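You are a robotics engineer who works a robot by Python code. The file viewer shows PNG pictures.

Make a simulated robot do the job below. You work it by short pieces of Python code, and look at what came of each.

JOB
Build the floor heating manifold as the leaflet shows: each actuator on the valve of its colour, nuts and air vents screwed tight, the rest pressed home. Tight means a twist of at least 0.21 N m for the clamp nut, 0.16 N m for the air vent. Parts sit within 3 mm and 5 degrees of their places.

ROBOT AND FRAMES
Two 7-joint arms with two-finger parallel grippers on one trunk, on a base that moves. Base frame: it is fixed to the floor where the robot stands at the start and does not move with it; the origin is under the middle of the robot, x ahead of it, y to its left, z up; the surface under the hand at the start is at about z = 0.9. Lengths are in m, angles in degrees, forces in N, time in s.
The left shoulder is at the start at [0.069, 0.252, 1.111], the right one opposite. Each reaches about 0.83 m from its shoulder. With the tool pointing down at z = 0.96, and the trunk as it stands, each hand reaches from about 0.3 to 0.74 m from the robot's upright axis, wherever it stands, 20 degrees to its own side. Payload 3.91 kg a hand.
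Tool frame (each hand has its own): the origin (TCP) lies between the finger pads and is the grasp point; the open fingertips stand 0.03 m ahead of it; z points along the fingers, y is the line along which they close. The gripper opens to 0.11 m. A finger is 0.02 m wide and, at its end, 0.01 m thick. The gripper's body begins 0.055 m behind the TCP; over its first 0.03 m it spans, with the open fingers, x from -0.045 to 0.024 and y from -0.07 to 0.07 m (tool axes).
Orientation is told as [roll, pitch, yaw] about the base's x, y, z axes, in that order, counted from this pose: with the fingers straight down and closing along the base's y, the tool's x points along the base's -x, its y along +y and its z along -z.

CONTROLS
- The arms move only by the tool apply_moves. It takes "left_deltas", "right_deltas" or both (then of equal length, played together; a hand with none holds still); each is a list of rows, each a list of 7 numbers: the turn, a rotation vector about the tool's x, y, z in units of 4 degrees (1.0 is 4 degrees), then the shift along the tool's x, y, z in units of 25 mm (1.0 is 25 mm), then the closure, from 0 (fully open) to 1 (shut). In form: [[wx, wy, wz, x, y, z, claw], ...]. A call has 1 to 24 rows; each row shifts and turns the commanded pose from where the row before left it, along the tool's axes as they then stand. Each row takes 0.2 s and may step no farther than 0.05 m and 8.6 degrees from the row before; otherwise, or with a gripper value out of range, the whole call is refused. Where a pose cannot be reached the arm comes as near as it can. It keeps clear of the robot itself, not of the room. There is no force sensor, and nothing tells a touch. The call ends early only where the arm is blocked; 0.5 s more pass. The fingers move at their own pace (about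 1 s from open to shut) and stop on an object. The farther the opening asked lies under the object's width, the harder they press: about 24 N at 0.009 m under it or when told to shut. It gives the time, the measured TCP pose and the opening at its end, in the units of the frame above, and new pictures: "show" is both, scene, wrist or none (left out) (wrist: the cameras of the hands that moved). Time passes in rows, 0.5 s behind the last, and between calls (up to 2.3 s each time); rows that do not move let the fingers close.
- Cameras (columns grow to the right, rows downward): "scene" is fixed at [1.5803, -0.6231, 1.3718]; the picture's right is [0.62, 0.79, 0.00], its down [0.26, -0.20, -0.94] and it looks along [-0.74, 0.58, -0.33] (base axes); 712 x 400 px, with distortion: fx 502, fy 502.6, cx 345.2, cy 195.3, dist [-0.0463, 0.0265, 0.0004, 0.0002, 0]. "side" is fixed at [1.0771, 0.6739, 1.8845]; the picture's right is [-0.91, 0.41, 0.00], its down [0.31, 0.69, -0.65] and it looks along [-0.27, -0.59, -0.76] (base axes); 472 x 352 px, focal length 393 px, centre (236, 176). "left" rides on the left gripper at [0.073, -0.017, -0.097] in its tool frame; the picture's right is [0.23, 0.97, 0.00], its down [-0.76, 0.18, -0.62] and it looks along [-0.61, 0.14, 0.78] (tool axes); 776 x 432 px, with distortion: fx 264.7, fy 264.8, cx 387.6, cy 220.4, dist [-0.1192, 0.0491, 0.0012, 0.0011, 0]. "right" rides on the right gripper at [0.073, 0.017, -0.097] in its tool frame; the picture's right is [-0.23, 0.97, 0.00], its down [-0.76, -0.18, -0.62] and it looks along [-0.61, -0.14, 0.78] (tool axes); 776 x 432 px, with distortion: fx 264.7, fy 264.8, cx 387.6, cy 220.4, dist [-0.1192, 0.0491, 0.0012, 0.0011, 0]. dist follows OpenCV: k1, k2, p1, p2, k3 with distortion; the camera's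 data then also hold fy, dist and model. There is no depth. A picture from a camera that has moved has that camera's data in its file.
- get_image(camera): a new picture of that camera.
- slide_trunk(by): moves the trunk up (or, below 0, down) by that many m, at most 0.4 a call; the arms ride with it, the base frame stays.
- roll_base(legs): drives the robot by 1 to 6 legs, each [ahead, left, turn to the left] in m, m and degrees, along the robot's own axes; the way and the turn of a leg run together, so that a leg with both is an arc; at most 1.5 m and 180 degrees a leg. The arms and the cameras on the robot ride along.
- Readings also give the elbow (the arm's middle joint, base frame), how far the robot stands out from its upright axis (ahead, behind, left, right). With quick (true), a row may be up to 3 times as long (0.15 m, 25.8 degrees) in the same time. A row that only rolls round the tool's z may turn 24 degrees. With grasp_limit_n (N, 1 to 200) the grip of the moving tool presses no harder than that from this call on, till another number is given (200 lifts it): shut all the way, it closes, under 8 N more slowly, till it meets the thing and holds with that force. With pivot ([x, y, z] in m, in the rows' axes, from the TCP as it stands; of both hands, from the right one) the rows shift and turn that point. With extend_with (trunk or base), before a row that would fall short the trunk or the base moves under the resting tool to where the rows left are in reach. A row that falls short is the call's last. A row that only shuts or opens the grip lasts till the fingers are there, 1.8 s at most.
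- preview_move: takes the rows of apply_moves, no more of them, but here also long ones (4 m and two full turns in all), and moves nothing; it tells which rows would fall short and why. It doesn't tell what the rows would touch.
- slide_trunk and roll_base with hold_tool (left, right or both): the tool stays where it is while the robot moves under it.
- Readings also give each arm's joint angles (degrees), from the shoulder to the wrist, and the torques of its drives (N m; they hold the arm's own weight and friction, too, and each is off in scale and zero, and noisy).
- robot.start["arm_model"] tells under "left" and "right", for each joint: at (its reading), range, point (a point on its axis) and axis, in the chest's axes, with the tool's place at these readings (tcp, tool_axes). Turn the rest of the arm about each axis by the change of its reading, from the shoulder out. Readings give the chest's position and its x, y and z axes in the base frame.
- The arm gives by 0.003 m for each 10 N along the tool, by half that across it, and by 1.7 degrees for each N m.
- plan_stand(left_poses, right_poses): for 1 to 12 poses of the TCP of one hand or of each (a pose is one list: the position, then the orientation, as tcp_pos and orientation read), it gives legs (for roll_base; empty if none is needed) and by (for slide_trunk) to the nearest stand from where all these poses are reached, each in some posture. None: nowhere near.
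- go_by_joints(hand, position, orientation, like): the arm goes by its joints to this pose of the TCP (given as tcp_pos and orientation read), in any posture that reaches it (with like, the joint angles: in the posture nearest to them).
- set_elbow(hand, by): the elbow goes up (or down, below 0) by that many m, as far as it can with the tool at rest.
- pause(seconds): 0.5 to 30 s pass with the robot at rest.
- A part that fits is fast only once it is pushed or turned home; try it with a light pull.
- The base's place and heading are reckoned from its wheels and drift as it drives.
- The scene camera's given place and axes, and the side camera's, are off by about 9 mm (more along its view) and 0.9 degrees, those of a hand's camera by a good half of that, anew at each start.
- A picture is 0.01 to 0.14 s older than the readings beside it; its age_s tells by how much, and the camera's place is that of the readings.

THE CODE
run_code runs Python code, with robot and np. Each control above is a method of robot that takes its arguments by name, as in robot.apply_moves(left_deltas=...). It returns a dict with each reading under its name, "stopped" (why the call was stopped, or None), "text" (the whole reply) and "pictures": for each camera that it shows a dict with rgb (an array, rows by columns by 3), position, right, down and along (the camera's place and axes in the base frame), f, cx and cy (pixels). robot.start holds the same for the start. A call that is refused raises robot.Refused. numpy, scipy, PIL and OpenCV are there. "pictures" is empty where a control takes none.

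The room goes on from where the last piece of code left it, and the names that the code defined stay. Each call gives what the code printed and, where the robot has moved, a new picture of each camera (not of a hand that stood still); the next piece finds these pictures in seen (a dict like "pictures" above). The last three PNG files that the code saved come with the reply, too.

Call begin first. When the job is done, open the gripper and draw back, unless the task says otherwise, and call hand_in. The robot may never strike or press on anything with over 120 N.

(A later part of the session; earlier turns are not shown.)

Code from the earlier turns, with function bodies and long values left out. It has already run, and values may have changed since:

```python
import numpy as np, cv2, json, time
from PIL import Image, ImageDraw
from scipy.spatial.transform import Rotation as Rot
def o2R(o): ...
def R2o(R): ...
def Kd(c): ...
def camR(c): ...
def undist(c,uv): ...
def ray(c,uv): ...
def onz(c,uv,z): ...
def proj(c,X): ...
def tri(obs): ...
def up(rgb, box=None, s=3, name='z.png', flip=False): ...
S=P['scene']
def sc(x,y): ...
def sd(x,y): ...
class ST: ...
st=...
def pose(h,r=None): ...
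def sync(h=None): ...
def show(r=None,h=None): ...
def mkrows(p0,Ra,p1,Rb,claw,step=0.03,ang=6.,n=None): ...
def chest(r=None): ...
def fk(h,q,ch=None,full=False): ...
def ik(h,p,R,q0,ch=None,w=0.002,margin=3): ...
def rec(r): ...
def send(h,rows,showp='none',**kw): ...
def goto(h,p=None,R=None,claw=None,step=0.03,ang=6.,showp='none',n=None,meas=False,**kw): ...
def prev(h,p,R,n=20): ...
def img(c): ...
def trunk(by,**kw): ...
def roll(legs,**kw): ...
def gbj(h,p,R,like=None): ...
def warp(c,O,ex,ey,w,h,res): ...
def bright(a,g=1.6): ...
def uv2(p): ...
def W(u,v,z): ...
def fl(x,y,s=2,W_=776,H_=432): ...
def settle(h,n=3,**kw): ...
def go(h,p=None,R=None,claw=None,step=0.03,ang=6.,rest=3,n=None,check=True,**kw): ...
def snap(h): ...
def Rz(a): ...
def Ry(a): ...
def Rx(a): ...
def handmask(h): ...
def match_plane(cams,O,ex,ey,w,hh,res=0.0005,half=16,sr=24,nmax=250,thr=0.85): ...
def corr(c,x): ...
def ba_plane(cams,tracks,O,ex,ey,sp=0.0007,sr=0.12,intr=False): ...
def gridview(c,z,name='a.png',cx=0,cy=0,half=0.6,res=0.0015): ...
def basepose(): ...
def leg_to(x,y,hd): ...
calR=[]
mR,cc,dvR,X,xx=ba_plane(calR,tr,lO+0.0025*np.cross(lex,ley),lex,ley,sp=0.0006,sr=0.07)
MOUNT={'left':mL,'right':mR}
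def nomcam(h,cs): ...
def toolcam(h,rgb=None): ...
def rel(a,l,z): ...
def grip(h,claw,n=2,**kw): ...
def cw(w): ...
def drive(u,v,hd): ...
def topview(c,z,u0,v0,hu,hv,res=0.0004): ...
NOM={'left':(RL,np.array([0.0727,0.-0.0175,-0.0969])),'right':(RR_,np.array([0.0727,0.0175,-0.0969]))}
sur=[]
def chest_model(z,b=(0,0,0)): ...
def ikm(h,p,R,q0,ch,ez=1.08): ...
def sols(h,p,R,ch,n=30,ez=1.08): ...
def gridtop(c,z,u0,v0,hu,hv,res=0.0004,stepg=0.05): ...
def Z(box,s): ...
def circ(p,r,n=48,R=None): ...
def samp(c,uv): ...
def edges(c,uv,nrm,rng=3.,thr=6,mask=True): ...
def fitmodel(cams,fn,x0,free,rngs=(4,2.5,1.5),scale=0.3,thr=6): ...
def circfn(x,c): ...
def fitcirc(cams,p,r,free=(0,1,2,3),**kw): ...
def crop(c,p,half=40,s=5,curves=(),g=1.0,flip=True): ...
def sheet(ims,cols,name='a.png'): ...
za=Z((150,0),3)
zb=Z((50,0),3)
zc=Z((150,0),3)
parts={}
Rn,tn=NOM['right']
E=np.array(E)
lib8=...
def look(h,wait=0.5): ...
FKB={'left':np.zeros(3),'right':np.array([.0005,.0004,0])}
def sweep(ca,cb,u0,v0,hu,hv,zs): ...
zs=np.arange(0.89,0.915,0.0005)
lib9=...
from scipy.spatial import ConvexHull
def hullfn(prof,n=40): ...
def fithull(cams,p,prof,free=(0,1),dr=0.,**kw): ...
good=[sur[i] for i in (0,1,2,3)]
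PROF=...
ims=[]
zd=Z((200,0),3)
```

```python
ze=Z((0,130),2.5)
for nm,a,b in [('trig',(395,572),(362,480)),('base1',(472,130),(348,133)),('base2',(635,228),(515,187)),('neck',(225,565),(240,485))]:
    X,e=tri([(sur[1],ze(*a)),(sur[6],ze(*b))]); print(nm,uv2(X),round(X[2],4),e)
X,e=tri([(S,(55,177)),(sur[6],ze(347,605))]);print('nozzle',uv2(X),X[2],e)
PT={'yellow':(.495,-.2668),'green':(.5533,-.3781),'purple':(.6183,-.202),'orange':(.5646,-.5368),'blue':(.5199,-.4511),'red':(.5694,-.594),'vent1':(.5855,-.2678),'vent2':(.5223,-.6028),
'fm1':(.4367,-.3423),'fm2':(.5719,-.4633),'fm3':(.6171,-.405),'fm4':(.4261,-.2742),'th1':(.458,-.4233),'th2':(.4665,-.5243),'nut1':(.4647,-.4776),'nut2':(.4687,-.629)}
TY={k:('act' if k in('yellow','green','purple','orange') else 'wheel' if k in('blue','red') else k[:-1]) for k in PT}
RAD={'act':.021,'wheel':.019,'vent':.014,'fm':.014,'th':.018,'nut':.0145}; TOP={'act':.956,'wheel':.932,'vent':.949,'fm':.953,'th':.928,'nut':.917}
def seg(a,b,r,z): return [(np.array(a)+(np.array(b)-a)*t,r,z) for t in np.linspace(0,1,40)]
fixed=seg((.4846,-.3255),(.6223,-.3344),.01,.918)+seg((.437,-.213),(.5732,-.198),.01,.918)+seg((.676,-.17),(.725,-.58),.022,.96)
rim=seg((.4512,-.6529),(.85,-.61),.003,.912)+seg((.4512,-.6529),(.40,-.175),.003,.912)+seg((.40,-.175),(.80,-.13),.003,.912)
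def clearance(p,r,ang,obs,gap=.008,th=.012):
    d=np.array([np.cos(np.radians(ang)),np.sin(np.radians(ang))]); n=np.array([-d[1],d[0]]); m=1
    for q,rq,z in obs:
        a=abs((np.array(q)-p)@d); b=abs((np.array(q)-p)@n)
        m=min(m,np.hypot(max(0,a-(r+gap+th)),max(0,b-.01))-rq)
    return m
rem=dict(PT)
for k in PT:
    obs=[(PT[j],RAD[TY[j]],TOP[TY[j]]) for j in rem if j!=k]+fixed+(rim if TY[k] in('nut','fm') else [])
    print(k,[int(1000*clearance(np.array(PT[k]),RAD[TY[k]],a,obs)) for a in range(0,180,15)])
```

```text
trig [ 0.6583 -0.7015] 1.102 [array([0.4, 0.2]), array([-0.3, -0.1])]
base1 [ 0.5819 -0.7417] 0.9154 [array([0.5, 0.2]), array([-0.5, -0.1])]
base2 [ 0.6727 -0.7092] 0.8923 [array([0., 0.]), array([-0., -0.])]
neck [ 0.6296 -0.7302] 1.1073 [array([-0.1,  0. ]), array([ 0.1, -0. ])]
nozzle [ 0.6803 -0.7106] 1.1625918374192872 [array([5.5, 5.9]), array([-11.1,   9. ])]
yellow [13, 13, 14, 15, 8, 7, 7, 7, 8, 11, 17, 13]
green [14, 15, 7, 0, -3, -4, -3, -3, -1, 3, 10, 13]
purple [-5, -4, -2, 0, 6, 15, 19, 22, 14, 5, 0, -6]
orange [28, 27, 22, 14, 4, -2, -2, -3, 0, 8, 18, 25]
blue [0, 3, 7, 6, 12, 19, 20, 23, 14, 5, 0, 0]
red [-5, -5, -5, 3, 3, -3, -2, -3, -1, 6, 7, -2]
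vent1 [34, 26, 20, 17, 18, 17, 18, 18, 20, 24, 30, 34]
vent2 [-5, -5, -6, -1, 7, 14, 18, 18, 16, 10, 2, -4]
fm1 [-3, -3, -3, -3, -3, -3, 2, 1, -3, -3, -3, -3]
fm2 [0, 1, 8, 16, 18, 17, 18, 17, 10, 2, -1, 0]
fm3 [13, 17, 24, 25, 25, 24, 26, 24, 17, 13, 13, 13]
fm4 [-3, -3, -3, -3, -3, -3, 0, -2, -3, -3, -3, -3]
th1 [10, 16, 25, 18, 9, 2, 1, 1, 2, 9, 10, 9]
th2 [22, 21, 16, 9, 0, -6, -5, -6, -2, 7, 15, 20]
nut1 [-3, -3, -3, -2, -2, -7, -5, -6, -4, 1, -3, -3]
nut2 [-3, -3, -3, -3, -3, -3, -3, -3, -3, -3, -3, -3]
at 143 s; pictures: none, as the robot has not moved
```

```python
lib10=r'''
def coarse(c,fn,x0,span=10,stp=1.0):
    X,T=fn(np.array(x0,float),c); best=[]
    g=np.arange(-span,span+.01,stp); dd=np.array([[a,b,0] for a in g for b in g])/1000
    uv=proj(c,(X[None]+dd[:,None]).reshape(-1,3)).reshape(len(dd),-1,2)
    u0=proj(c,X); t=proj(c,X+T*1e-4)-u0; t/=np.linalg.norm(t,axis=1)[:,None]; n=np.stack([t[:,1],-t[:,0]],1)
    s=np.minimum(np.linalg.norm(samp(c,uv+1.2*n)-samp(c,uv-1.2*n),axis=2),60)
    sc=np.sqrt(s).mean(1); k=int(np.argmax(sc)); return dd[k],float(sc[k])
def openmask(c):
    h=c['hand']; m=np.full((432,776),255,np.uint8); t=toolcam(h); w=c['w']
    for sy in(-1,1):
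        for z0,z1,th in((-0.002,0.032,0.013),(-0.05,0.003,0.022)):
            Xs=[[x,sy*(w/2+y),z] for x in(-.0115,.0115) for y in(-0.001,th) for z in(z0,z1)]
            cv2.fillConvexPoly(m,cv2.convexHull(proj(t,Xs).astype(np.int32)),0)
    body=[(0,432),(0,385),(70,325),(70,285),(150,228),(600,295),(645,365),(720,432)] if h=='left' else [(100,432),(140,380),(190,297),(600,243),(632,270),(650,335),(700,385),(735,432)]
    cv2.fillPoly(m,[np.array(body,np.int32)],0); c['mask']=m; return c
def findpart(c,p,typ,span=10):
    openmask(c); prof=PROF[typ]
    d,s=coarse(c,hullfn(prof),np.r_[p*1000,0],span)
    p2,dr,q,cv=fithull([c],p+d,prof,free=(0,1),rngs=(2.5,1.5))
    return p2,q,cv[0]
def Yaw(y): return o2R([0,0,13.5+y])
'''
open('lib10.py','w').write(lib10); exec(lib10)
PROF={'act':[(0,17.5),(-2.5,19.7),(-8,19.7)],'wheel':[(0,14),(-3,18.7),(-9,18.7)],'th':[(0,17.4)],'vent':[(-10,14),(-35,14)],'fm':[(-37,13.7),(-50,13.7)],'nut':[(0,4)]}
go('right',rel(0.42,-0.30,1.15),[0,0,13.5])
drive(0.11,-0.10,-10)
OFF=np.zeros(3)
k='vent1'; p=W(*PT[k],TOP[TY[k]])
go('right',p+[0,0,0.065],Yaw(-45),claw=cw(0.07)); show(h='right')
c=look('right'); p2,q,cv=findpart(c,p,TY[k]); print((p2-p)*1000,q)
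sheet([crop(c,p2,(90,60),6,[cv])],1)
```

```text
base uv [ 0.115  -0.0977] hd -10.1
right pos [0.6325, -0.1219, 1.0128] ori [-0.1, 0.3, -31.5] w 0.0699 q [115.2, 23.1, -101.6, 92.4, 96.8, -81.2, 103.1] elb [0.512, -0.4009, 1.2492]
[-1.3703  3.5634  0.    ] (55, 0.35)
at 150 s; pictures: scene, right, left, side, a.png
```

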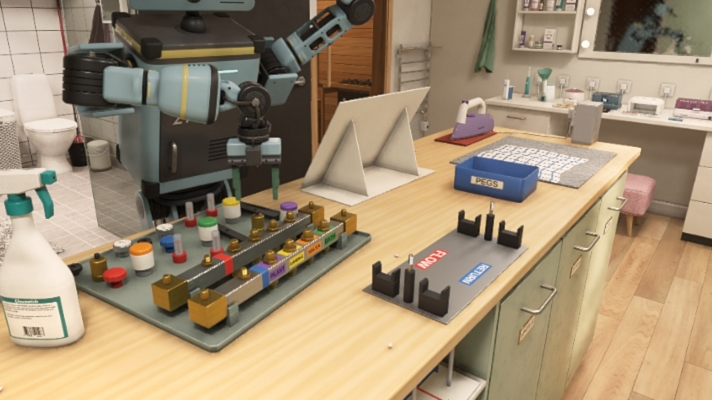

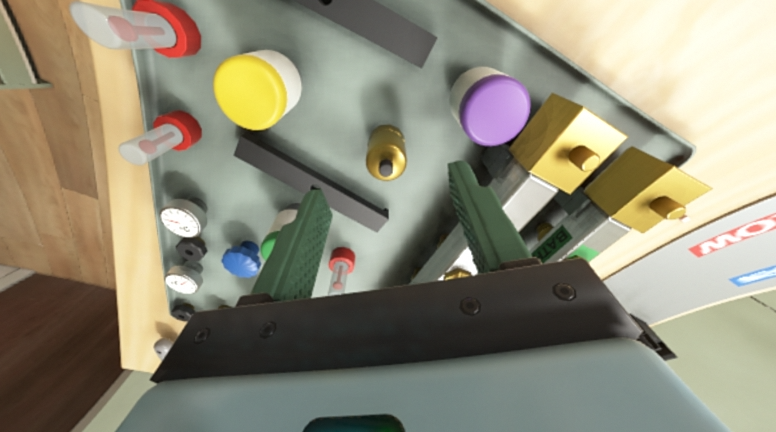

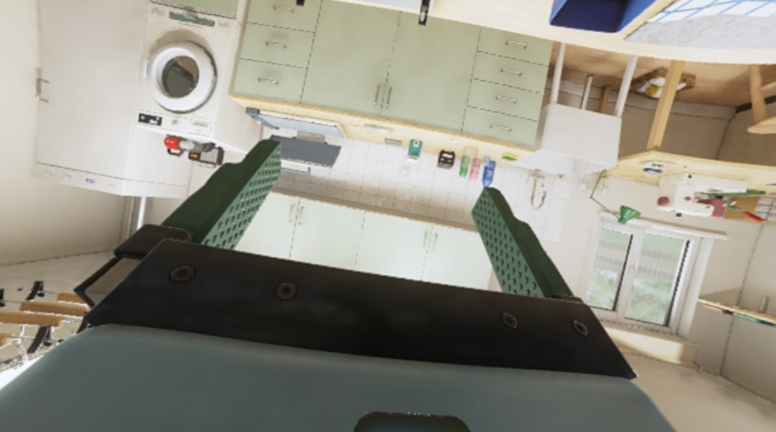

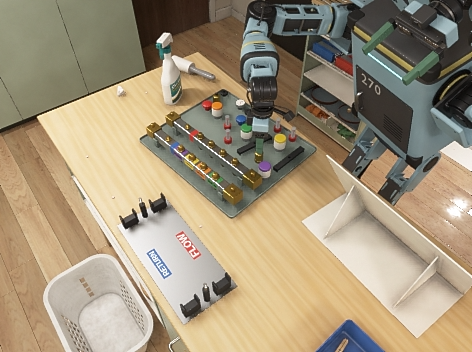

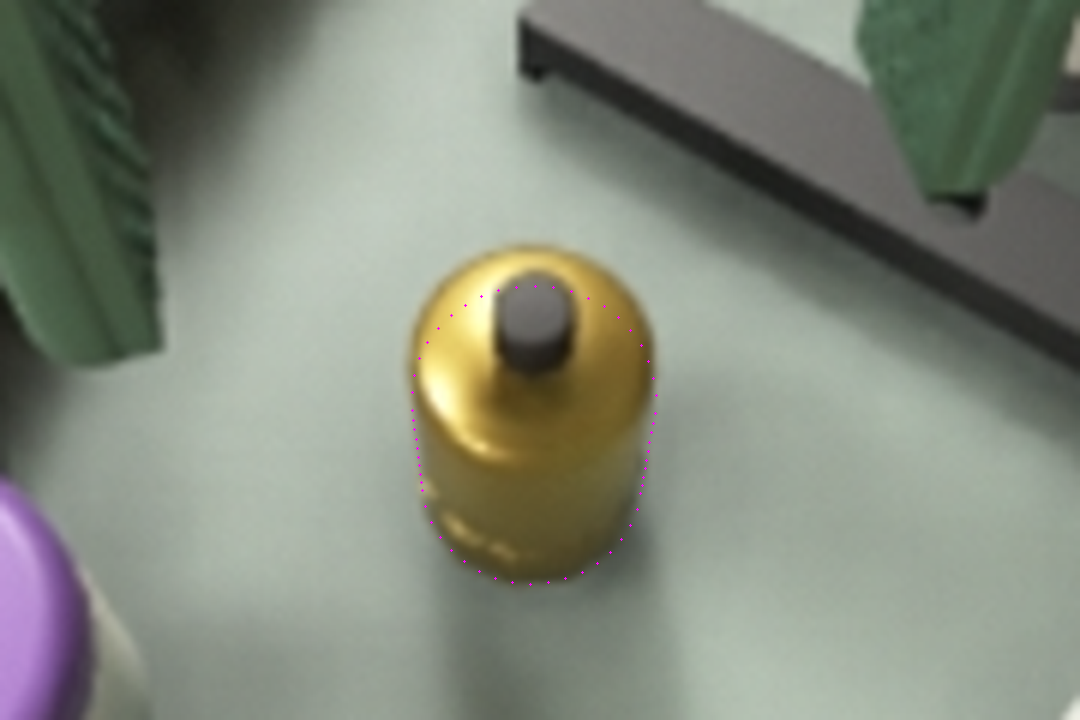

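```python
ims=[]
for kk in ('yellow','purple'):
    pp=W(*PT[kk],TOP['act']); p3,q,cv=findpart(c,pp,'act'); print(kk,(p3-pp)*1000,q); ims.append(crop(c,p3,50,5,[cv]))
pc,r_,q=fitcirc([c],p+[0.001,0.001,0],0.0045,free=(0,1,3)); print('cap',(pc-p)*1000,r_,q)
PROF['vent']=[(-10,14),(-36,14),(-46,12.5)]
p2,q,cv=findpart(c,p,'vent'); print((p2-p)*1000,q); ims.append(crop(c,p2,50,5,[cv,circ(pc,r_)]))
sheet(ims,3)
```

```text
yellow [ 1.0102 -0.9017  0.    ] (44, 0.25)
purple [2.5164 1.7652 0.    ] (44, 0.34)
cap [ 2.9959 -0.6618  0.    ] 0.004581755057978983 (48, 0.19)
[-0.2338  2.4297  0.    ] (64, 0.47)
at 150 s; pictures: a.png
```

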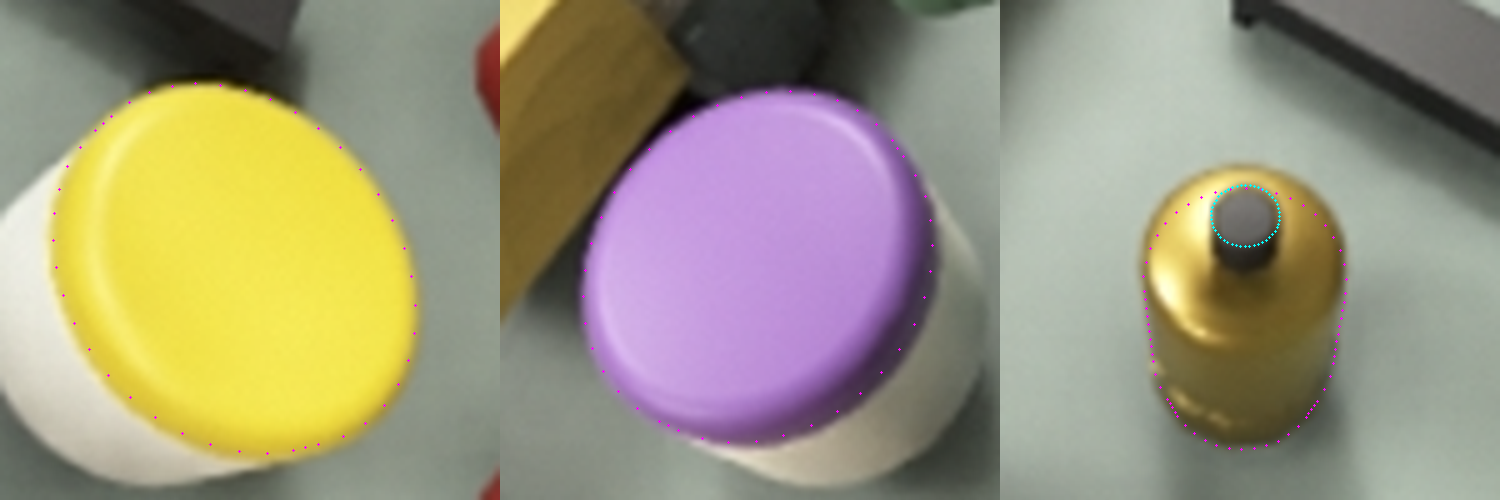

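```python
TOP['vent']=.952; PROF['vent']=[(-10.5,14),(-38,14),(-49,12.5)]
p=W(*PT[k],TOP['vent']); p2,q,cv=findpart(c,p,'vent'); print((p2-p)*1000,q)
def servo(h,p,R=None,tol=0.0006,n=3,axes=(1,1,1)):
    """nudge the command until the measured TCP is at p"""
    for i in range(n):
        c=look(h); e=(np.array(p)-c['tcp'][0])*axes
        if np.linalg.norm(e)<tol: break
        go(h,st.cmd[h][0]+e,check=False,rest=1)
    return c,e
OFF=p2-p
go('right',[p2[0],p2[1],0.99],claw=cw(0.046))
go('right',[p2[0],p2[1],0.942],step=0.012)
c,e=servo('right',[p2[0],p2[1],0.942],tol=0.001); print(e*1000)
w=grip('right',1.0,grasp_limit_n=16); print(w)
c1=look('right'); print(c1['tcp'][0],c1['w'])
go('right',st.cmd['right'][0]+[0,0,0.03],step=0.01,rest=0); go('right',st.cmd['right'][0]+[0,0,0.11])
c2=look('right'); print(c2['w'])
sheet([crop(x,(388,185),(80,60),4) for x in (c,c1,c2)],3)
```

```text
[-0.1782  2.4383  0.    ] (65, 0.54)
[-0.6898  0.2796  0.5914]
0.0292
[ 0.6324 -0.1214  0.9416] 0.0292
0.0292
at 159 s; pictures: scene, right, side, a.png
```

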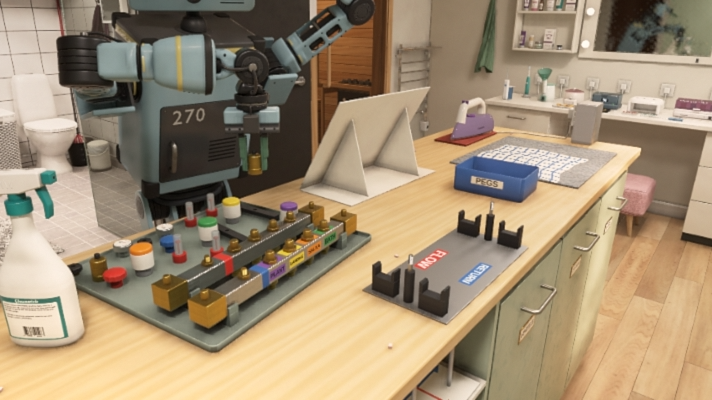

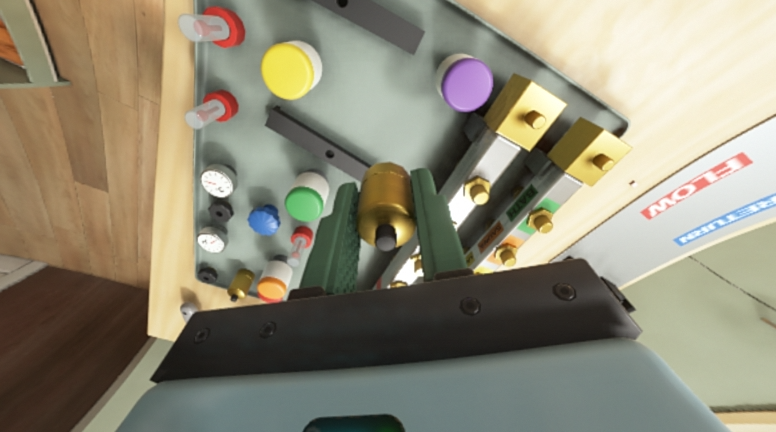

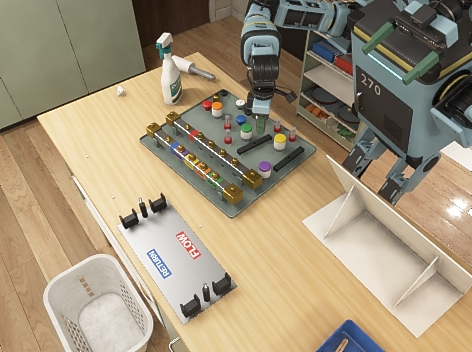

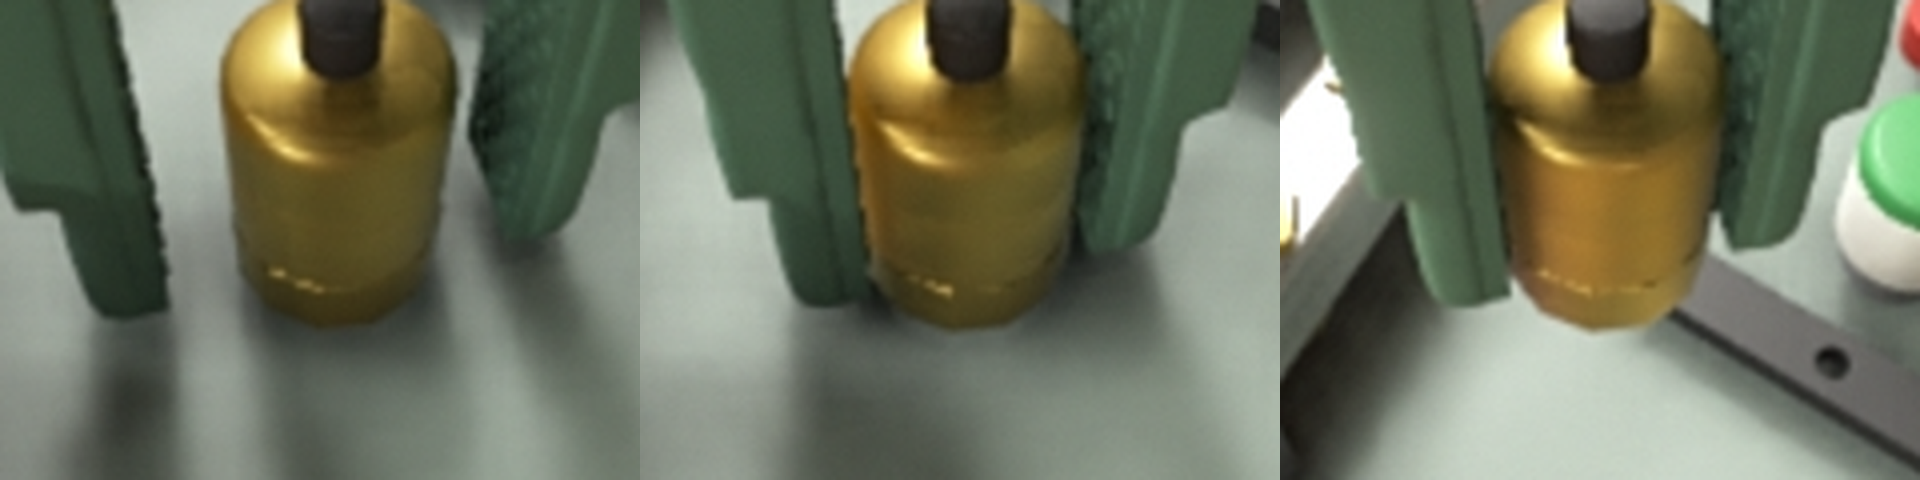

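```python
def relR(y): return o2R([0,0,basepose()[2]+y])
CARRY=(0.31,-0.45,1.09)
gz=c1['tcp'][0][2]
go('right',rel(*CARRY),relR(20)); show(h='right')
roll([[0,0,60.]]); show(); print(uv2(basepose()))
go('right',W(0.82,-0.17,1.08),Yaw(50)); show(h='right')
c=look('right')
Image.fromarray(gridtop(c,0.9,0.88,-0.15,0.22,0.30,0.0005)).save('a.png')
```

```text
right pos [0.4704, -0.4963, 1.0887] ori [0.0, -0.1, 23.4] w 0.0292 q [123.7, 94.4, -91.9, 126.5, 97.4, -101.9, 13.2] elb [0.2096, -0.6518, 1.2113]
left pos [0.0972, 0.3642, 1.4414] ori [-0.2, -55.1, 65.2] w 0.1099 q [158.0, 48.8, -76.2, 117.1, -88.2, 100.5, -111.8] elb [-0.227, 0.3052, 1.4018]
right pos [0.6692, 0.0227, 1.089] ori [0.0, 0.0, 84.5] w 0.0292 q [123.7, 94.4, -91.9, 126.5, 97.5, -102.0, 13.2] elb [0.679, -0.2756, 1.2135]
base [0.1306, -0.0672, 64.9] trunk [-0.467, 0.047] chest [0.139, -0.0502, 1.2172] out [0.407, 0.28, 0.553, 0.652]
[ 0.1113 -0.0958]
right pos [0.8378, 0.0246, 1.0821] ori [0.1, -0.1, 63.3] w 0.0292 q [117.6, 87.9, -90.0, 90.5, 90.5, -99.8, 4.2] elb [0.692, -0.2425, 1.2191]
at 168 s; pictures: scene, right, left, side, a.png
```

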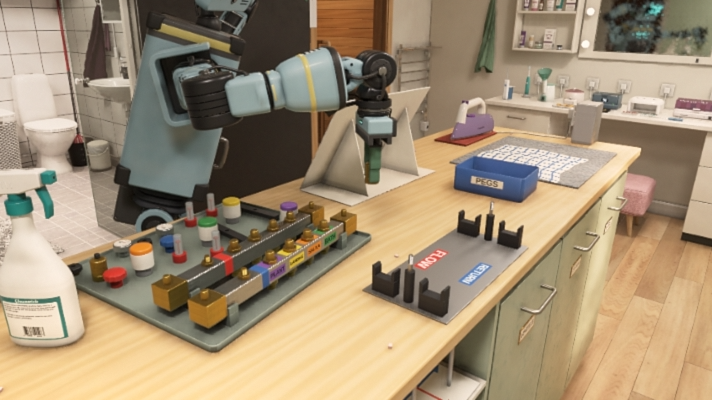

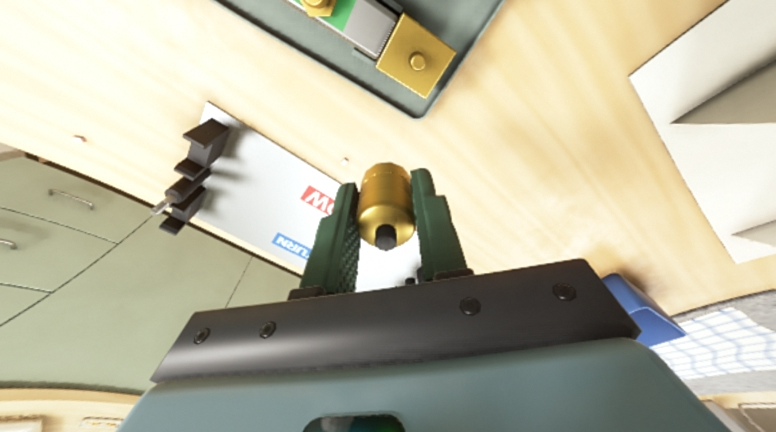

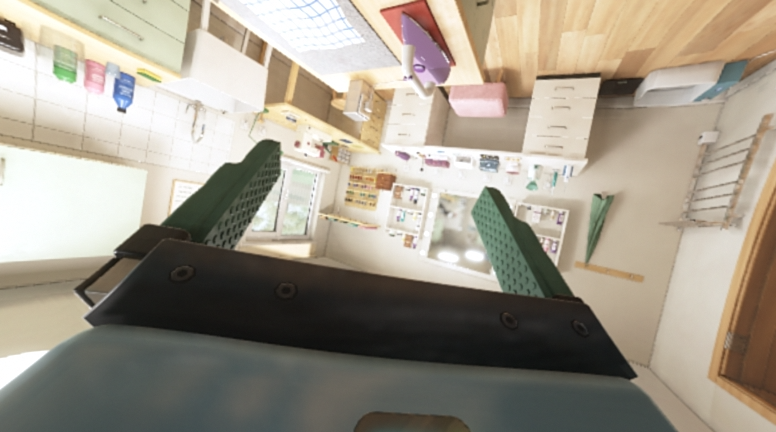

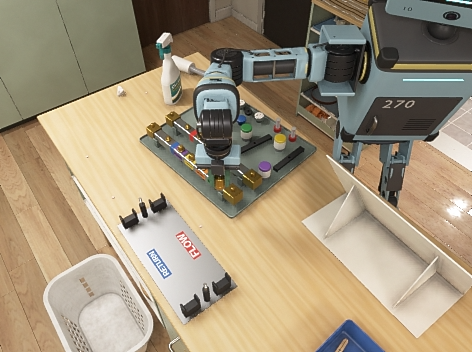

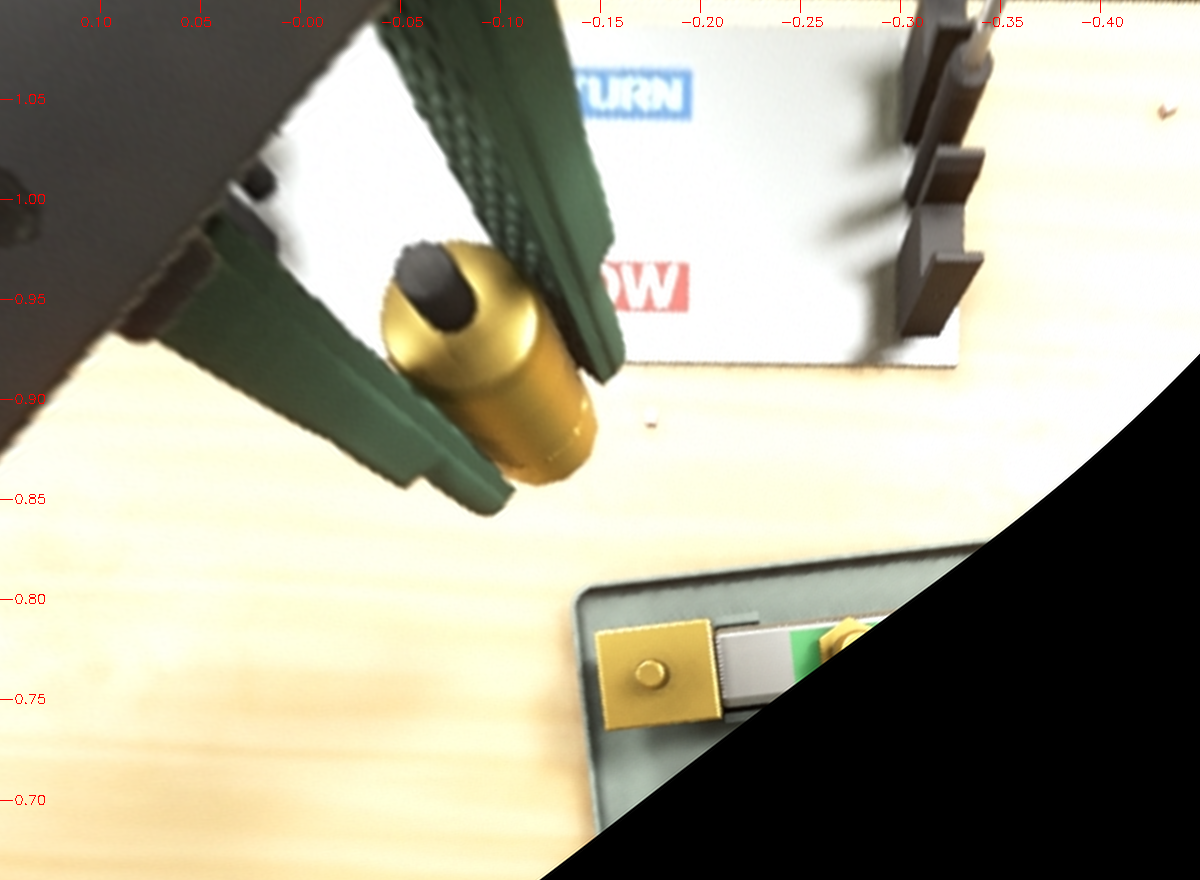

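```python
def linesfn(segs,stp=0.004):
    X0=[];T0=[]
    for a,b in segs:
        a=np.array(a,float);b=np.array(b,float);n=max(2,int(np.linalg.norm(b-a)/stp))
        X0+=[a+(b-a)*t for t in np.linspace(0,1,n)];T0+=[(b-a)/np.linalg.norm(b-a)]*n
    X0=np.array(X0);T0=np.array(T0)
    def fn(x,c):
        R=Rz(x[3]); return X0@R.T+x[:3]/1000,T0@R.T
    return fn
trayfn=linesfn([((0,-.012,0),(0,-.15,0)),((-.012,0,0),(-.11,0,0))])
def findtray(c,x0,span=22):
    openmask(c); d,s=coarse(c,trayfn,x0,span,1.5); x=np.array(x0,float); x[:3]+=d*1000
    return fitmodel([c],trayfn,x,(0,1,3),rngs=(3,2,1.5))
xT,q=findtray(c,np.r_[W(0.805,-0.136,0.905)*1000,13.5+6.2],6); print(uv2(xT),xT[3]-13.5,q)
TRAYREF=xT.copy()
def spotW(s,x):
    p=W(s[0]-0.005,s[1]-0.010,0)-np.r_[TRAYREF[:2]/1000,0]
    return Rz(x[3]-TRAYREF[3])@p+np.r_[x[:2]/1000,0]
SPOT={'vent1':(0.872,-0.125),'vent2':(0.872,-0.082),'fm1':(0.872,-0.039),'fm2':(0.872,0.004),'blue':(0.872,0.052),'nut1':(0.876,-0.213),'nut2':(0.878,-0.256),'fm3':(0.88,-0.299),'fm4':(0.885,-0.342),
'th1':(0.893,-0.39),'th2':(0.90,-0.44),'yellow':(0.797,-0.08),'green':(0.797,-0.025),'orange':(0.797,0.03),'purple':(0.72,-0.095),'red':(0.72,-0.042)}
sheet([crop(c,xT[:3]/1000,(130,70),4,[trayfn(xT,c)[0]])],1)
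s=spotW(SPOT[k],xT)
go('right',s+[0,0,1.03],Yaw(90)); go('right',s+[0,0,gz+0.004],step=0.015); show(h='right')
for dz in (0.004,0.002,0,-0.002,-0.004,-0.006):
    go('right',s+[0,0,gz+dz],check=False,rest=1); cc_=look('right'); print(dz,np.round((cc_['tcp'][0]-st.cmd['right'][0])*1000,1),round(cc_['tcp'][0][2]-gz,4),st.r['right_joint torques'])
```

```text
[ 798.888  -137.8307] 6.697259169159448 (58, 0.23)
right pos [0.8728, 0.0724, 0.9473] ori [0.0, -0.1, 103.6] w 0.0292 q [108.8, 76.6, -104.1, 74.6, 93.8, -77.2, -41.3] elb [0.706, -0.179, 1.2034]
0.004 [-0.8  1.6  1. ] 0.005 [8.3, -0.2, 5.17, -0.41, -0.02, 0.09, -0.13]
0.002 [-0.4  2.   1.2] 0.0032 [8.12, 0.18, 5.19, -0.35, -0.01, 0.06, -0.15]
0 [-0.   2.6  0.9] 0.0009 [8.15, 0.11, 5.28, -0.33, -0.01, 0.09, -0.18]
-0.002 [0.7 2.6 0.6] -0.0014 [8.33, -0.08, 5.29, -0.59, -0.05, 0.06, -0.16]
-0.004 [0.7 1.4 1. ] -0.003 [8.38, -0.07, 5.26, -0.52, 0.01, 0.05, -0.19]
-0.006 [0.7 1.7 2.4] -0.0036 [7.9, 0.55, 4.62, -0.04, 0.01, 0.07, -0.15]
at 179 s; pictures: scene, right, side, a.png
```

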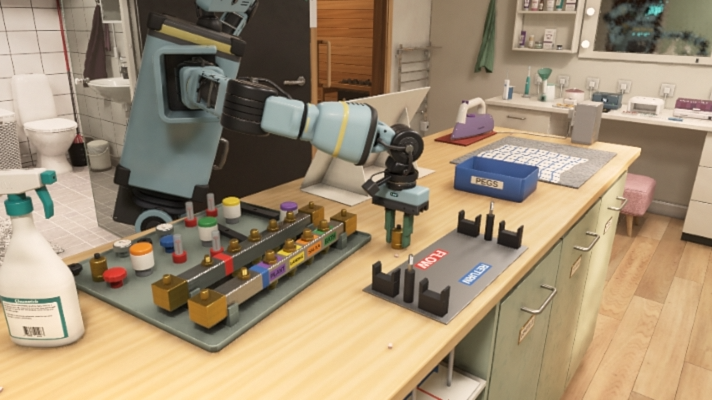

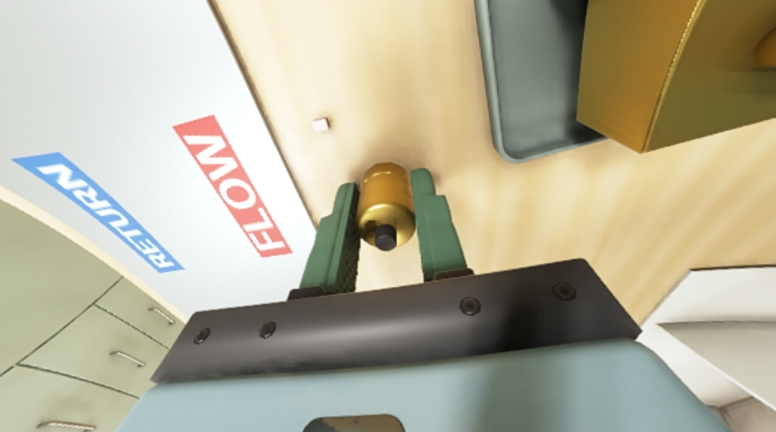

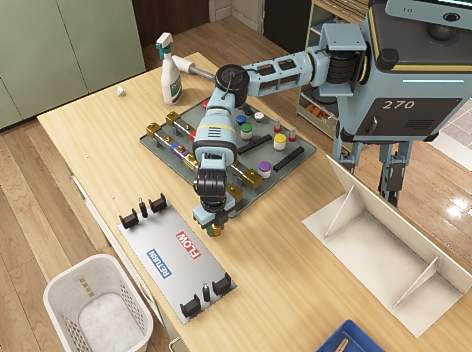

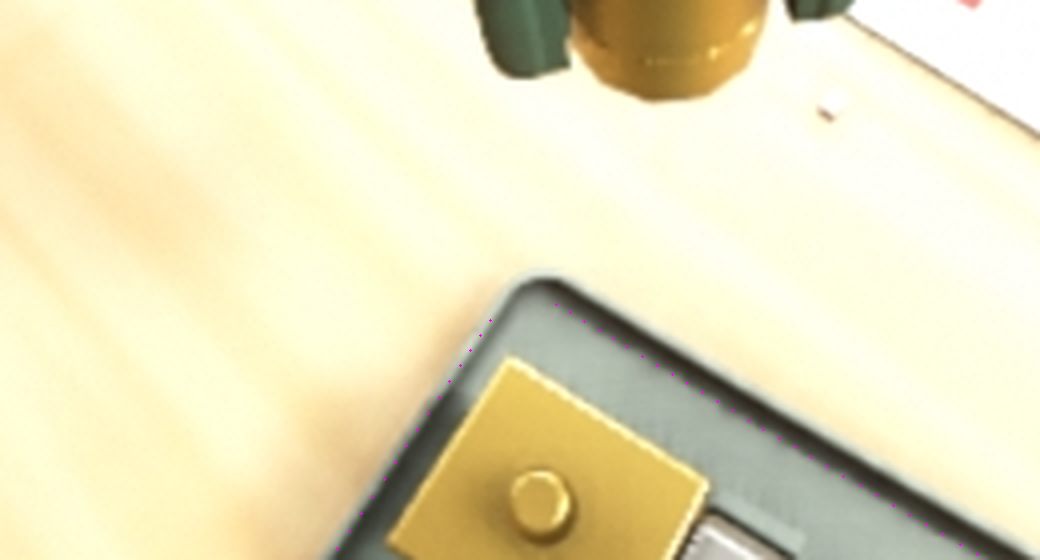

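```python
h='right'
go(h,st.cmd[h][0]+[0,0,0.001],check=False,rest=0)
grip(h,cw(0.046)); go(h,st.cmd[h][0]+[0,0,0.05],step=0.012,rest=0); go(h,st.cmd[h][0]+[0,0,0.06])
cA=look(h)
def labelblobs(c,u0,v0,z=0.902,hu=0.14,hv=0.16,res=0.0005):
    o=topview(c,z,u0,v0,hu,hv,res).astype(int); r,g,b=o[...,0],o[...,1],o[...,2]; out={}
    for nm,m in (('flow',(r-g>45)&(abs(g-b)<25)&(r>150)),('ret',(b-r>45)&(b>150))):
        m=cv2.morphologyEx(m.astype(np.uint8),cv2.MORPH_CLOSE,np.ones((21,21),np.uint8))
        cs,_=cv2.findContours(m,cv2.RETR_EXTERNAL,cv2.CHAIN_APPROX_NONE); best=None
        for cn in cs:
            (x,y),(a,b_),ang=cv2.minAreaRect(cn); L_,W_=max(a,b_)*res,min(a,b_)*res
            sc=abs(L_-0.1)+abs(W_-0.026)
            if best is None or sc<best[0]: best=(sc,np.array([u0+hu-y*res,v0+hv-x*res]),L_,W_,(ang+45)%90-45)
        out[nm]=best
    return out
print(labelblobs(cc_,1.0,-0.14)); print(labelblobs(cA,1.0,-0.14))
Image.fromarray(np.hstack([gridtop(x,0.902,0.97,-0.14,0.15,0.2,0.0005) for x in (cc_,cA)])).save('a.png')
```

```text
{'flow': (0.0006024646759033199, array([ 0.9572, -0.1443]), 0.0997220687866211, 0.025675466537475586, 0.6547803282737732), 'ret': (0.0006867389678955026, array([ 1.0535, -0.1454]), 0.10020977020263672, 0.02647696876525879, 0.784824550151825)}
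{'flow': (0.0018032608032226595, array([ 0.9562, -0.1456]), 0.09896878051757813, 0.02522795867919922, 0.8126515746116638), 'ret': (0.001035602569580081, array([ 1.0524, -0.1468]), 0.0990302963256836, 0.02593410110473633, 1.1573330163955688)}
at 183 s; pictures: scene, right, side, a.png
```

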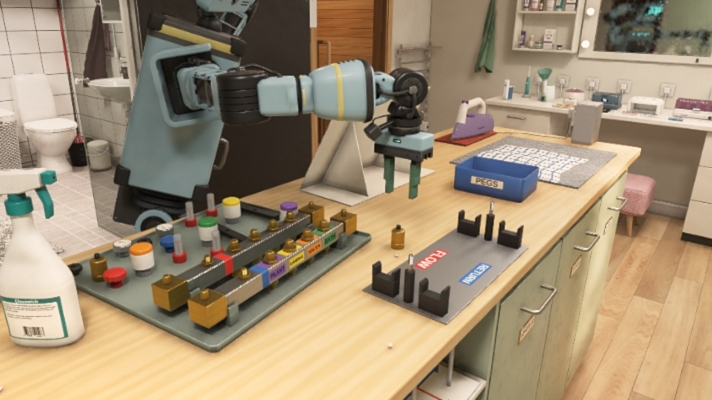

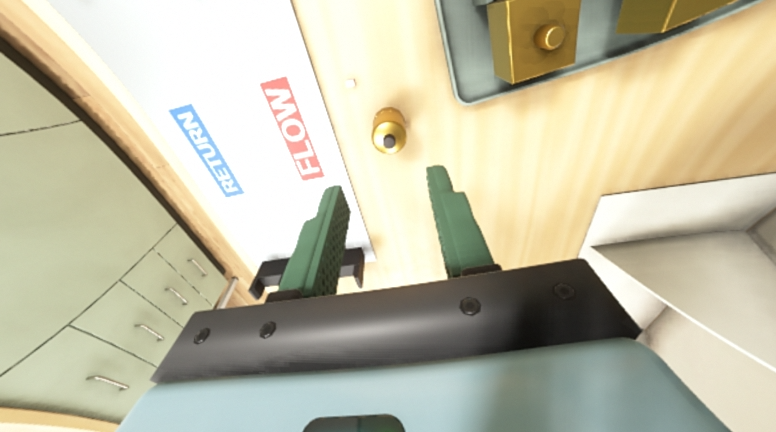

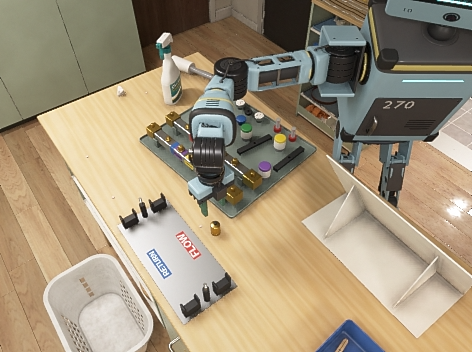

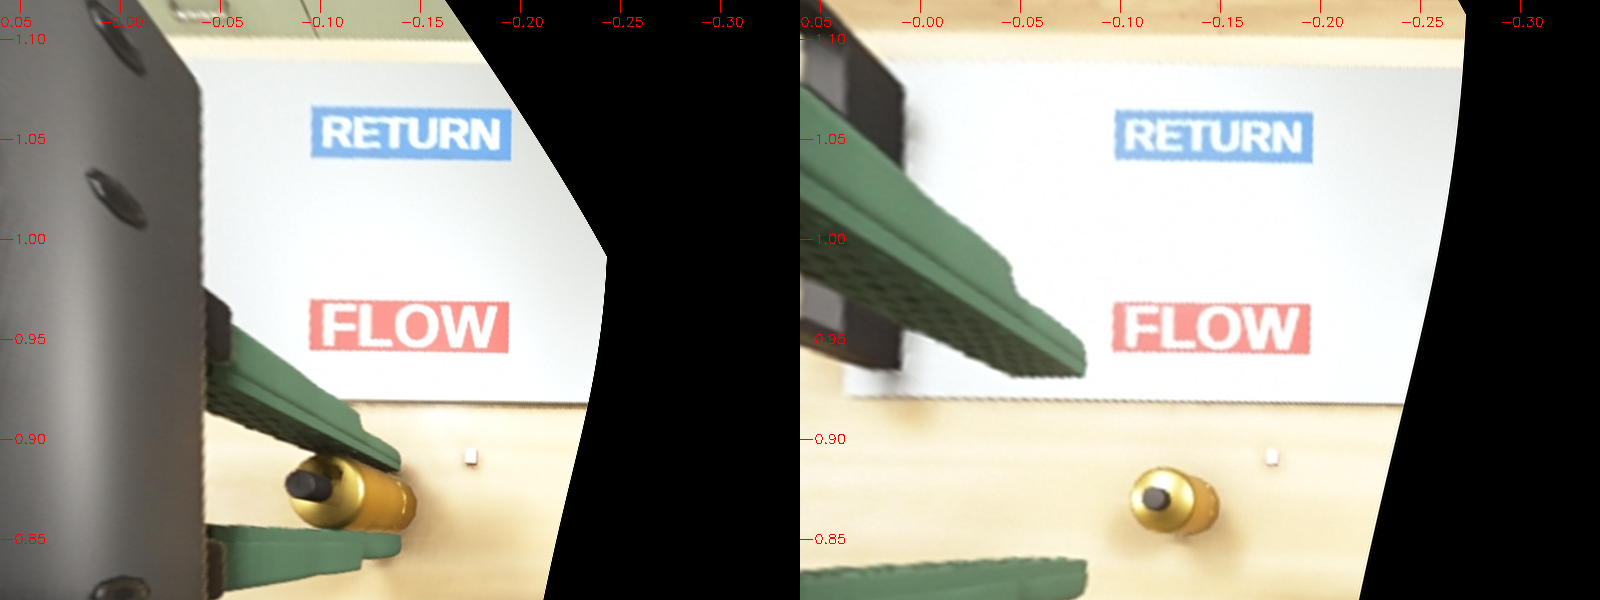

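```python
lib11=r'''
def rectsegs(c,ang,L,Wd,z):
    d=np.array([np.cos(np.radians(ang)),np.sin(np.radians(ang))]);n=np.array([-d[1],d[0]])
    q=[np.array(c)+a*L/2*d+b*Wd/2*n for a,b in((1,1),(1,-1),(-1,-1),(-1,1))]
    return [(W(*q[i],z),W(*q[(i+1)%4],z)) for i in range(4)]
CL={'cl1':((.5536,-.3298),-3.7),'cl2':((.505,-.2055),6.2)}
TC=W(.53,-.4,0)
def trayT(x): return lambda p:(np.array(p)-TC)@Rz(x[3]).T+TC+np.r_[x[:2]/1000,0]
def regtray(c,x0,span=18):
    openmask(c); Xs=[];Ts=[];T=trayT(x0)
    for j in rem:
        p=W(*PT[j],TOP[TY[j]]); X,Tn=hullfn(PROF[TY[j]],24)(np.r_[T(p)*1000,0],c); Xs.append(X-T(p)+p);Ts.append(Tn)
    for j,(cc,a) in CL.items():
        X,Tn=linesfn(rectsegs(cc,a,.138,.018,.918),.008)(np.zeros(4),c); Xs.append(X);Ts.append(Tn)
        X,Tn=circfn(np.r_[W(*cc,.918)*1000,4.3],c); Xs.append(X[::4]);Ts.append(Tn[::4])
    X=np.vstack(Xs);Tn=np.vstack(Ts); uv=proj(c,T(X)); Xc=(T(X)-c['position'])@camR(c)
    ok=(Xc[:,2]>.05)&(np.hypot(Xc[:,0],Xc[:,1])<1.5*Xc[:,2])&(uv[:,0]>10)&(uv[:,0]<765)&(uv[:,1]>10)&(uv[:,1]<300)
    ok[ok]=c['mask'][uv[ok,1].astype(int),uv[ok,0].astype(int)]>0
    X=X[ok];Tn=Tn[ok]; fn=lambda x,c:(trayT(x)(X),Tn@Rz(x[3]).T)
    d,s=coarse(c,fn,x0,span,1.5); x=np.array(x0,float); x[:2]+=d[:2]*1000
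    x,q=fitmodel([c],fn,x,(0,1,3),rngs=(3,2,1.5)); return x,q,fn(x,c)[0]
def regplate(c,guess=(1.01,-0.135)):
    b=labelblobs(c,*guess)
    if b['flow'] is None or b['ret'] is None or b['flow'][0]>0.006 or b['ret'][0]>0.008: raise RuntimeError('labels %s'%b)
    f,r=b['flow'][1],b['ret'][1]; d=r-f
    ang=(np.degrees(np.arctan2(d[1],d[0]))*2-b['flow'][4]-b['ret'][4])/4
    return np.r_[(f+r)/2,ang]
def plateW(x,u,v,z=0.):
    a=np.radians(x[2]); d=np.array([u-1.010,v+0.135]); return W(x[0]+d[0]*np.cos(a)-d[1]*np.sin(a),x[1]+d[0]*np.sin(a)+d[1]*np.cos(a),z)
TIP={'act':.921,'wheel':.912,'th':.910,'vent':.912,'nut':.9075,'fm':.9065}
def toP():
    go('right',rel(*CARRY),relR(20),rest=0,step=.04,ang=8)
    u,v=uv2(trayT(XT)(W(.11,-.10,0))); b=basepose(); roll([[0,0,float(3.5+XT[3]-b[2])]])
    if np.hypot(*(uv2(basepose())-[u,v]))>0.012: drive(u,v,-10+XT[3])
def toQ():
    go('right',rel(*CARRY),relR(20),rest=0,step=.04,ang=8); roll([[0,0,float(63.5+XT[3]-basepose()[2])]])
def hover(k,yaw):
    global XT
    h='right';t=TY[k]; p=trayT(XT)(W(*PT[k],TOP[t]))
    go(h,[p[0],p[1],1.07],Yaw(yaw),claw=cw(.075),rest=0,step=.04,ang=8); go(h,[p[0],p[1],1.018]); c=look(h)
    x,q,X=regtray(c,XT); p=trayT(x)(W(*PT[k],TOP[t])); p2,q2,cv=findpart(c,p,t,2)
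    print(k,'frame',np.round(x[[0,1,3]],1),q,'part',np.round((p2-p)[:2]*1000,1),q2)
    st.ims=[crop(c,(388,140),(140,100),2.5,[X,cv])]
    if q[1]>0.75 or np.linalg.norm(p2-p)>0.004: sheet(st.ims,1); raise RuntimeError('doubtful fit')
    XT=x; return (p+p2)/2
def pick(k,p,tip=None,gap=.008):
    h='right';t=TY[k]; z=(tip or TIP[t])+.03
    go(h,[p[0],p[1],1.0],claw=cw(2*RAD[t]+2*gap),rest=2); go(h,[p[0],p[1],z],step=.012,rest=1)
    c,e=servo(h,[p[0],p[1],z],tol=.0012,n=2); w=grip(h,1.0,grasp_limit_n=16); c=look(h); st.gz=c['tcp'][0][2]
    go(h,st.cmd[h][0]+[0,0,.02],step=.01,rest=0); go(h,[p[0],p[1],1.085],rest=0); c2=look(h)
    print('  width',w,c2['w'],'gz',round(st.gz,4)); st.ims.append(crop(c2,(388,190),(70,50),5))
    if abs(c2['w']-2*RAD[t])>.005: sheet([np.hstack(st.ims)],1); raise RuntimeError('grip width')
    del rem[k]
def place(k):
    global XP
    h='right';t=TY[k]
    go(h,plateW(XP,.86,-.10,1.05),Yaw(90+XP[2]),step=.04,ang=8); c=look(h); XP=regplate(c,XP[:2]); s=plateW(XP,*SPOT[k])
    go(h,s+[0,0,1.03],Yaw(90+XP[2]),rest=0); go(h,s+[0,0,st.gz+.006],step=.015,rest=1)
    c,e=servo(h,s+[0,0,st.gz+.006],tol=.0015,n=2); go(h,st.cmd[h][0]+[0,0,st.gz-.0045-c['tcp'][0][2]],step=.005,rest=2,check=False)
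    el=st.r['right_elbow']; c=look(h); grip(h,cw(c['w']+.016))
    go(h,st.cmd[h][0]+[0,0,.05],step=.012,rest=0,check=False); go(h,st.cmd[h][0]+[0,0,.04]); c2=look(h)
    print('  plate',np.round(XP,4),'dz',round(c['tcp'][0][2]-st.gz,4),'elbow',np.round(uv2(el),2),el[2],'q',c['q']); st.ims.append(crop(c2,(388,140),(100,100),2.5))
    go(h,st.cmd[h][0]*[1,1,0]+[0,0,1.09],rest=0)
    return np.hstack(st.ims)
'''
open('lib11.py','w').write(lib11); exec(lib11)
rem=dict(PT); del rem['vent1']; XT=np.array([1.5,0.5,0,0.]); XP=regplate(cA); print(XP)
go('right',st.cmd['right'][0]*[1,1,0]+[0,0,1.09]); toP(); k='orange'; p=hover(k,-90); sheet(st.ims,1); show(h='right')
```

```text
[ 1.0043 -0.1462 -0.8599]
orange frame [ 0.8 -0.9 -0.4] (200, 0.71) part [ 0.5 -0. ] (44, 0.37)
right pos [0.6749, -0.3889, 1.0184] ori [0.1, 0.1, -76.7] w 0.0753 q [111.6, 58.1, -95.5, 92.1, 91.9, -87.5, 115.9] elb [0.4204, -0.5632, 1.2201]
at 195 s; pictures: scene, right, left, side, a.png
```

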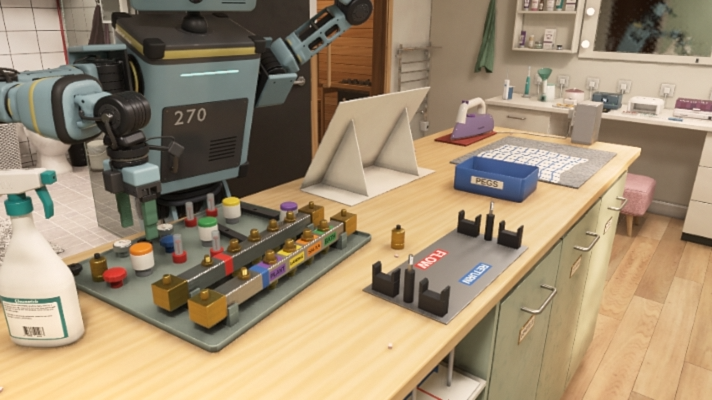

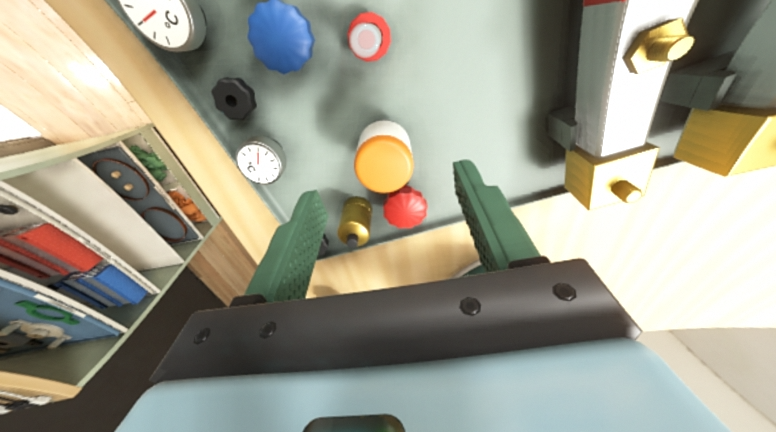

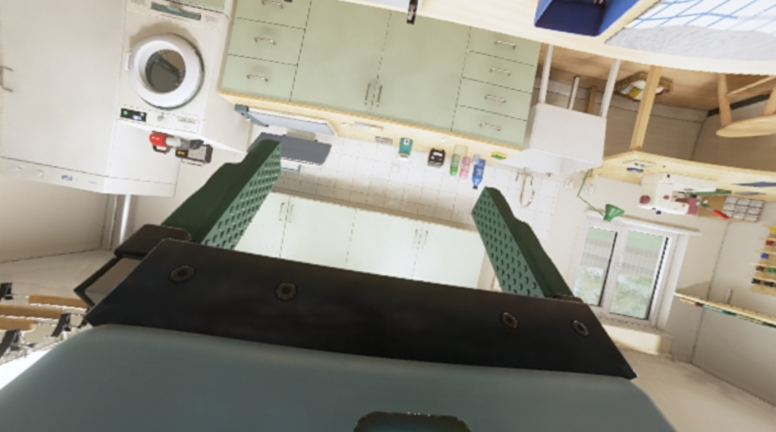

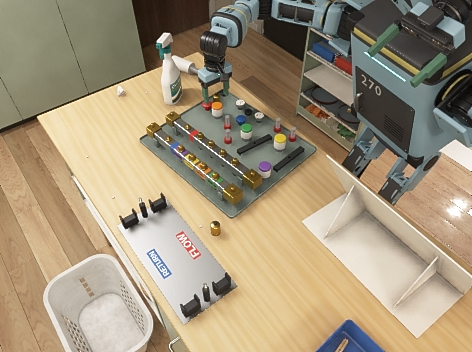

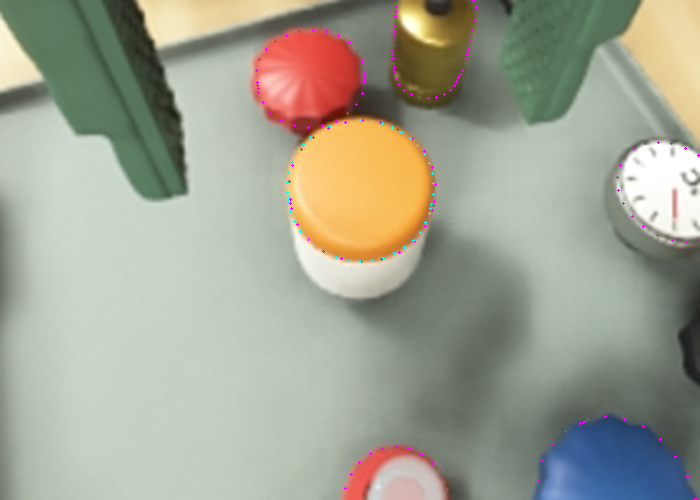

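```python
pick(k,p); toQ(); out=place(k); sheet([out],1)
```

```text
width 0.0393 0.0393 gz 0.9507
  plate [ 1.0049 -0.1427 -0.3985] dz -0.0037 elbow [ 0.66 -0.25] 1.1835 q [103.0, 54.3, -93.8, 76.5, 88.7, -81.3, -20.1]
at 222 s; pictures: scene, right, left, side, a.png
```

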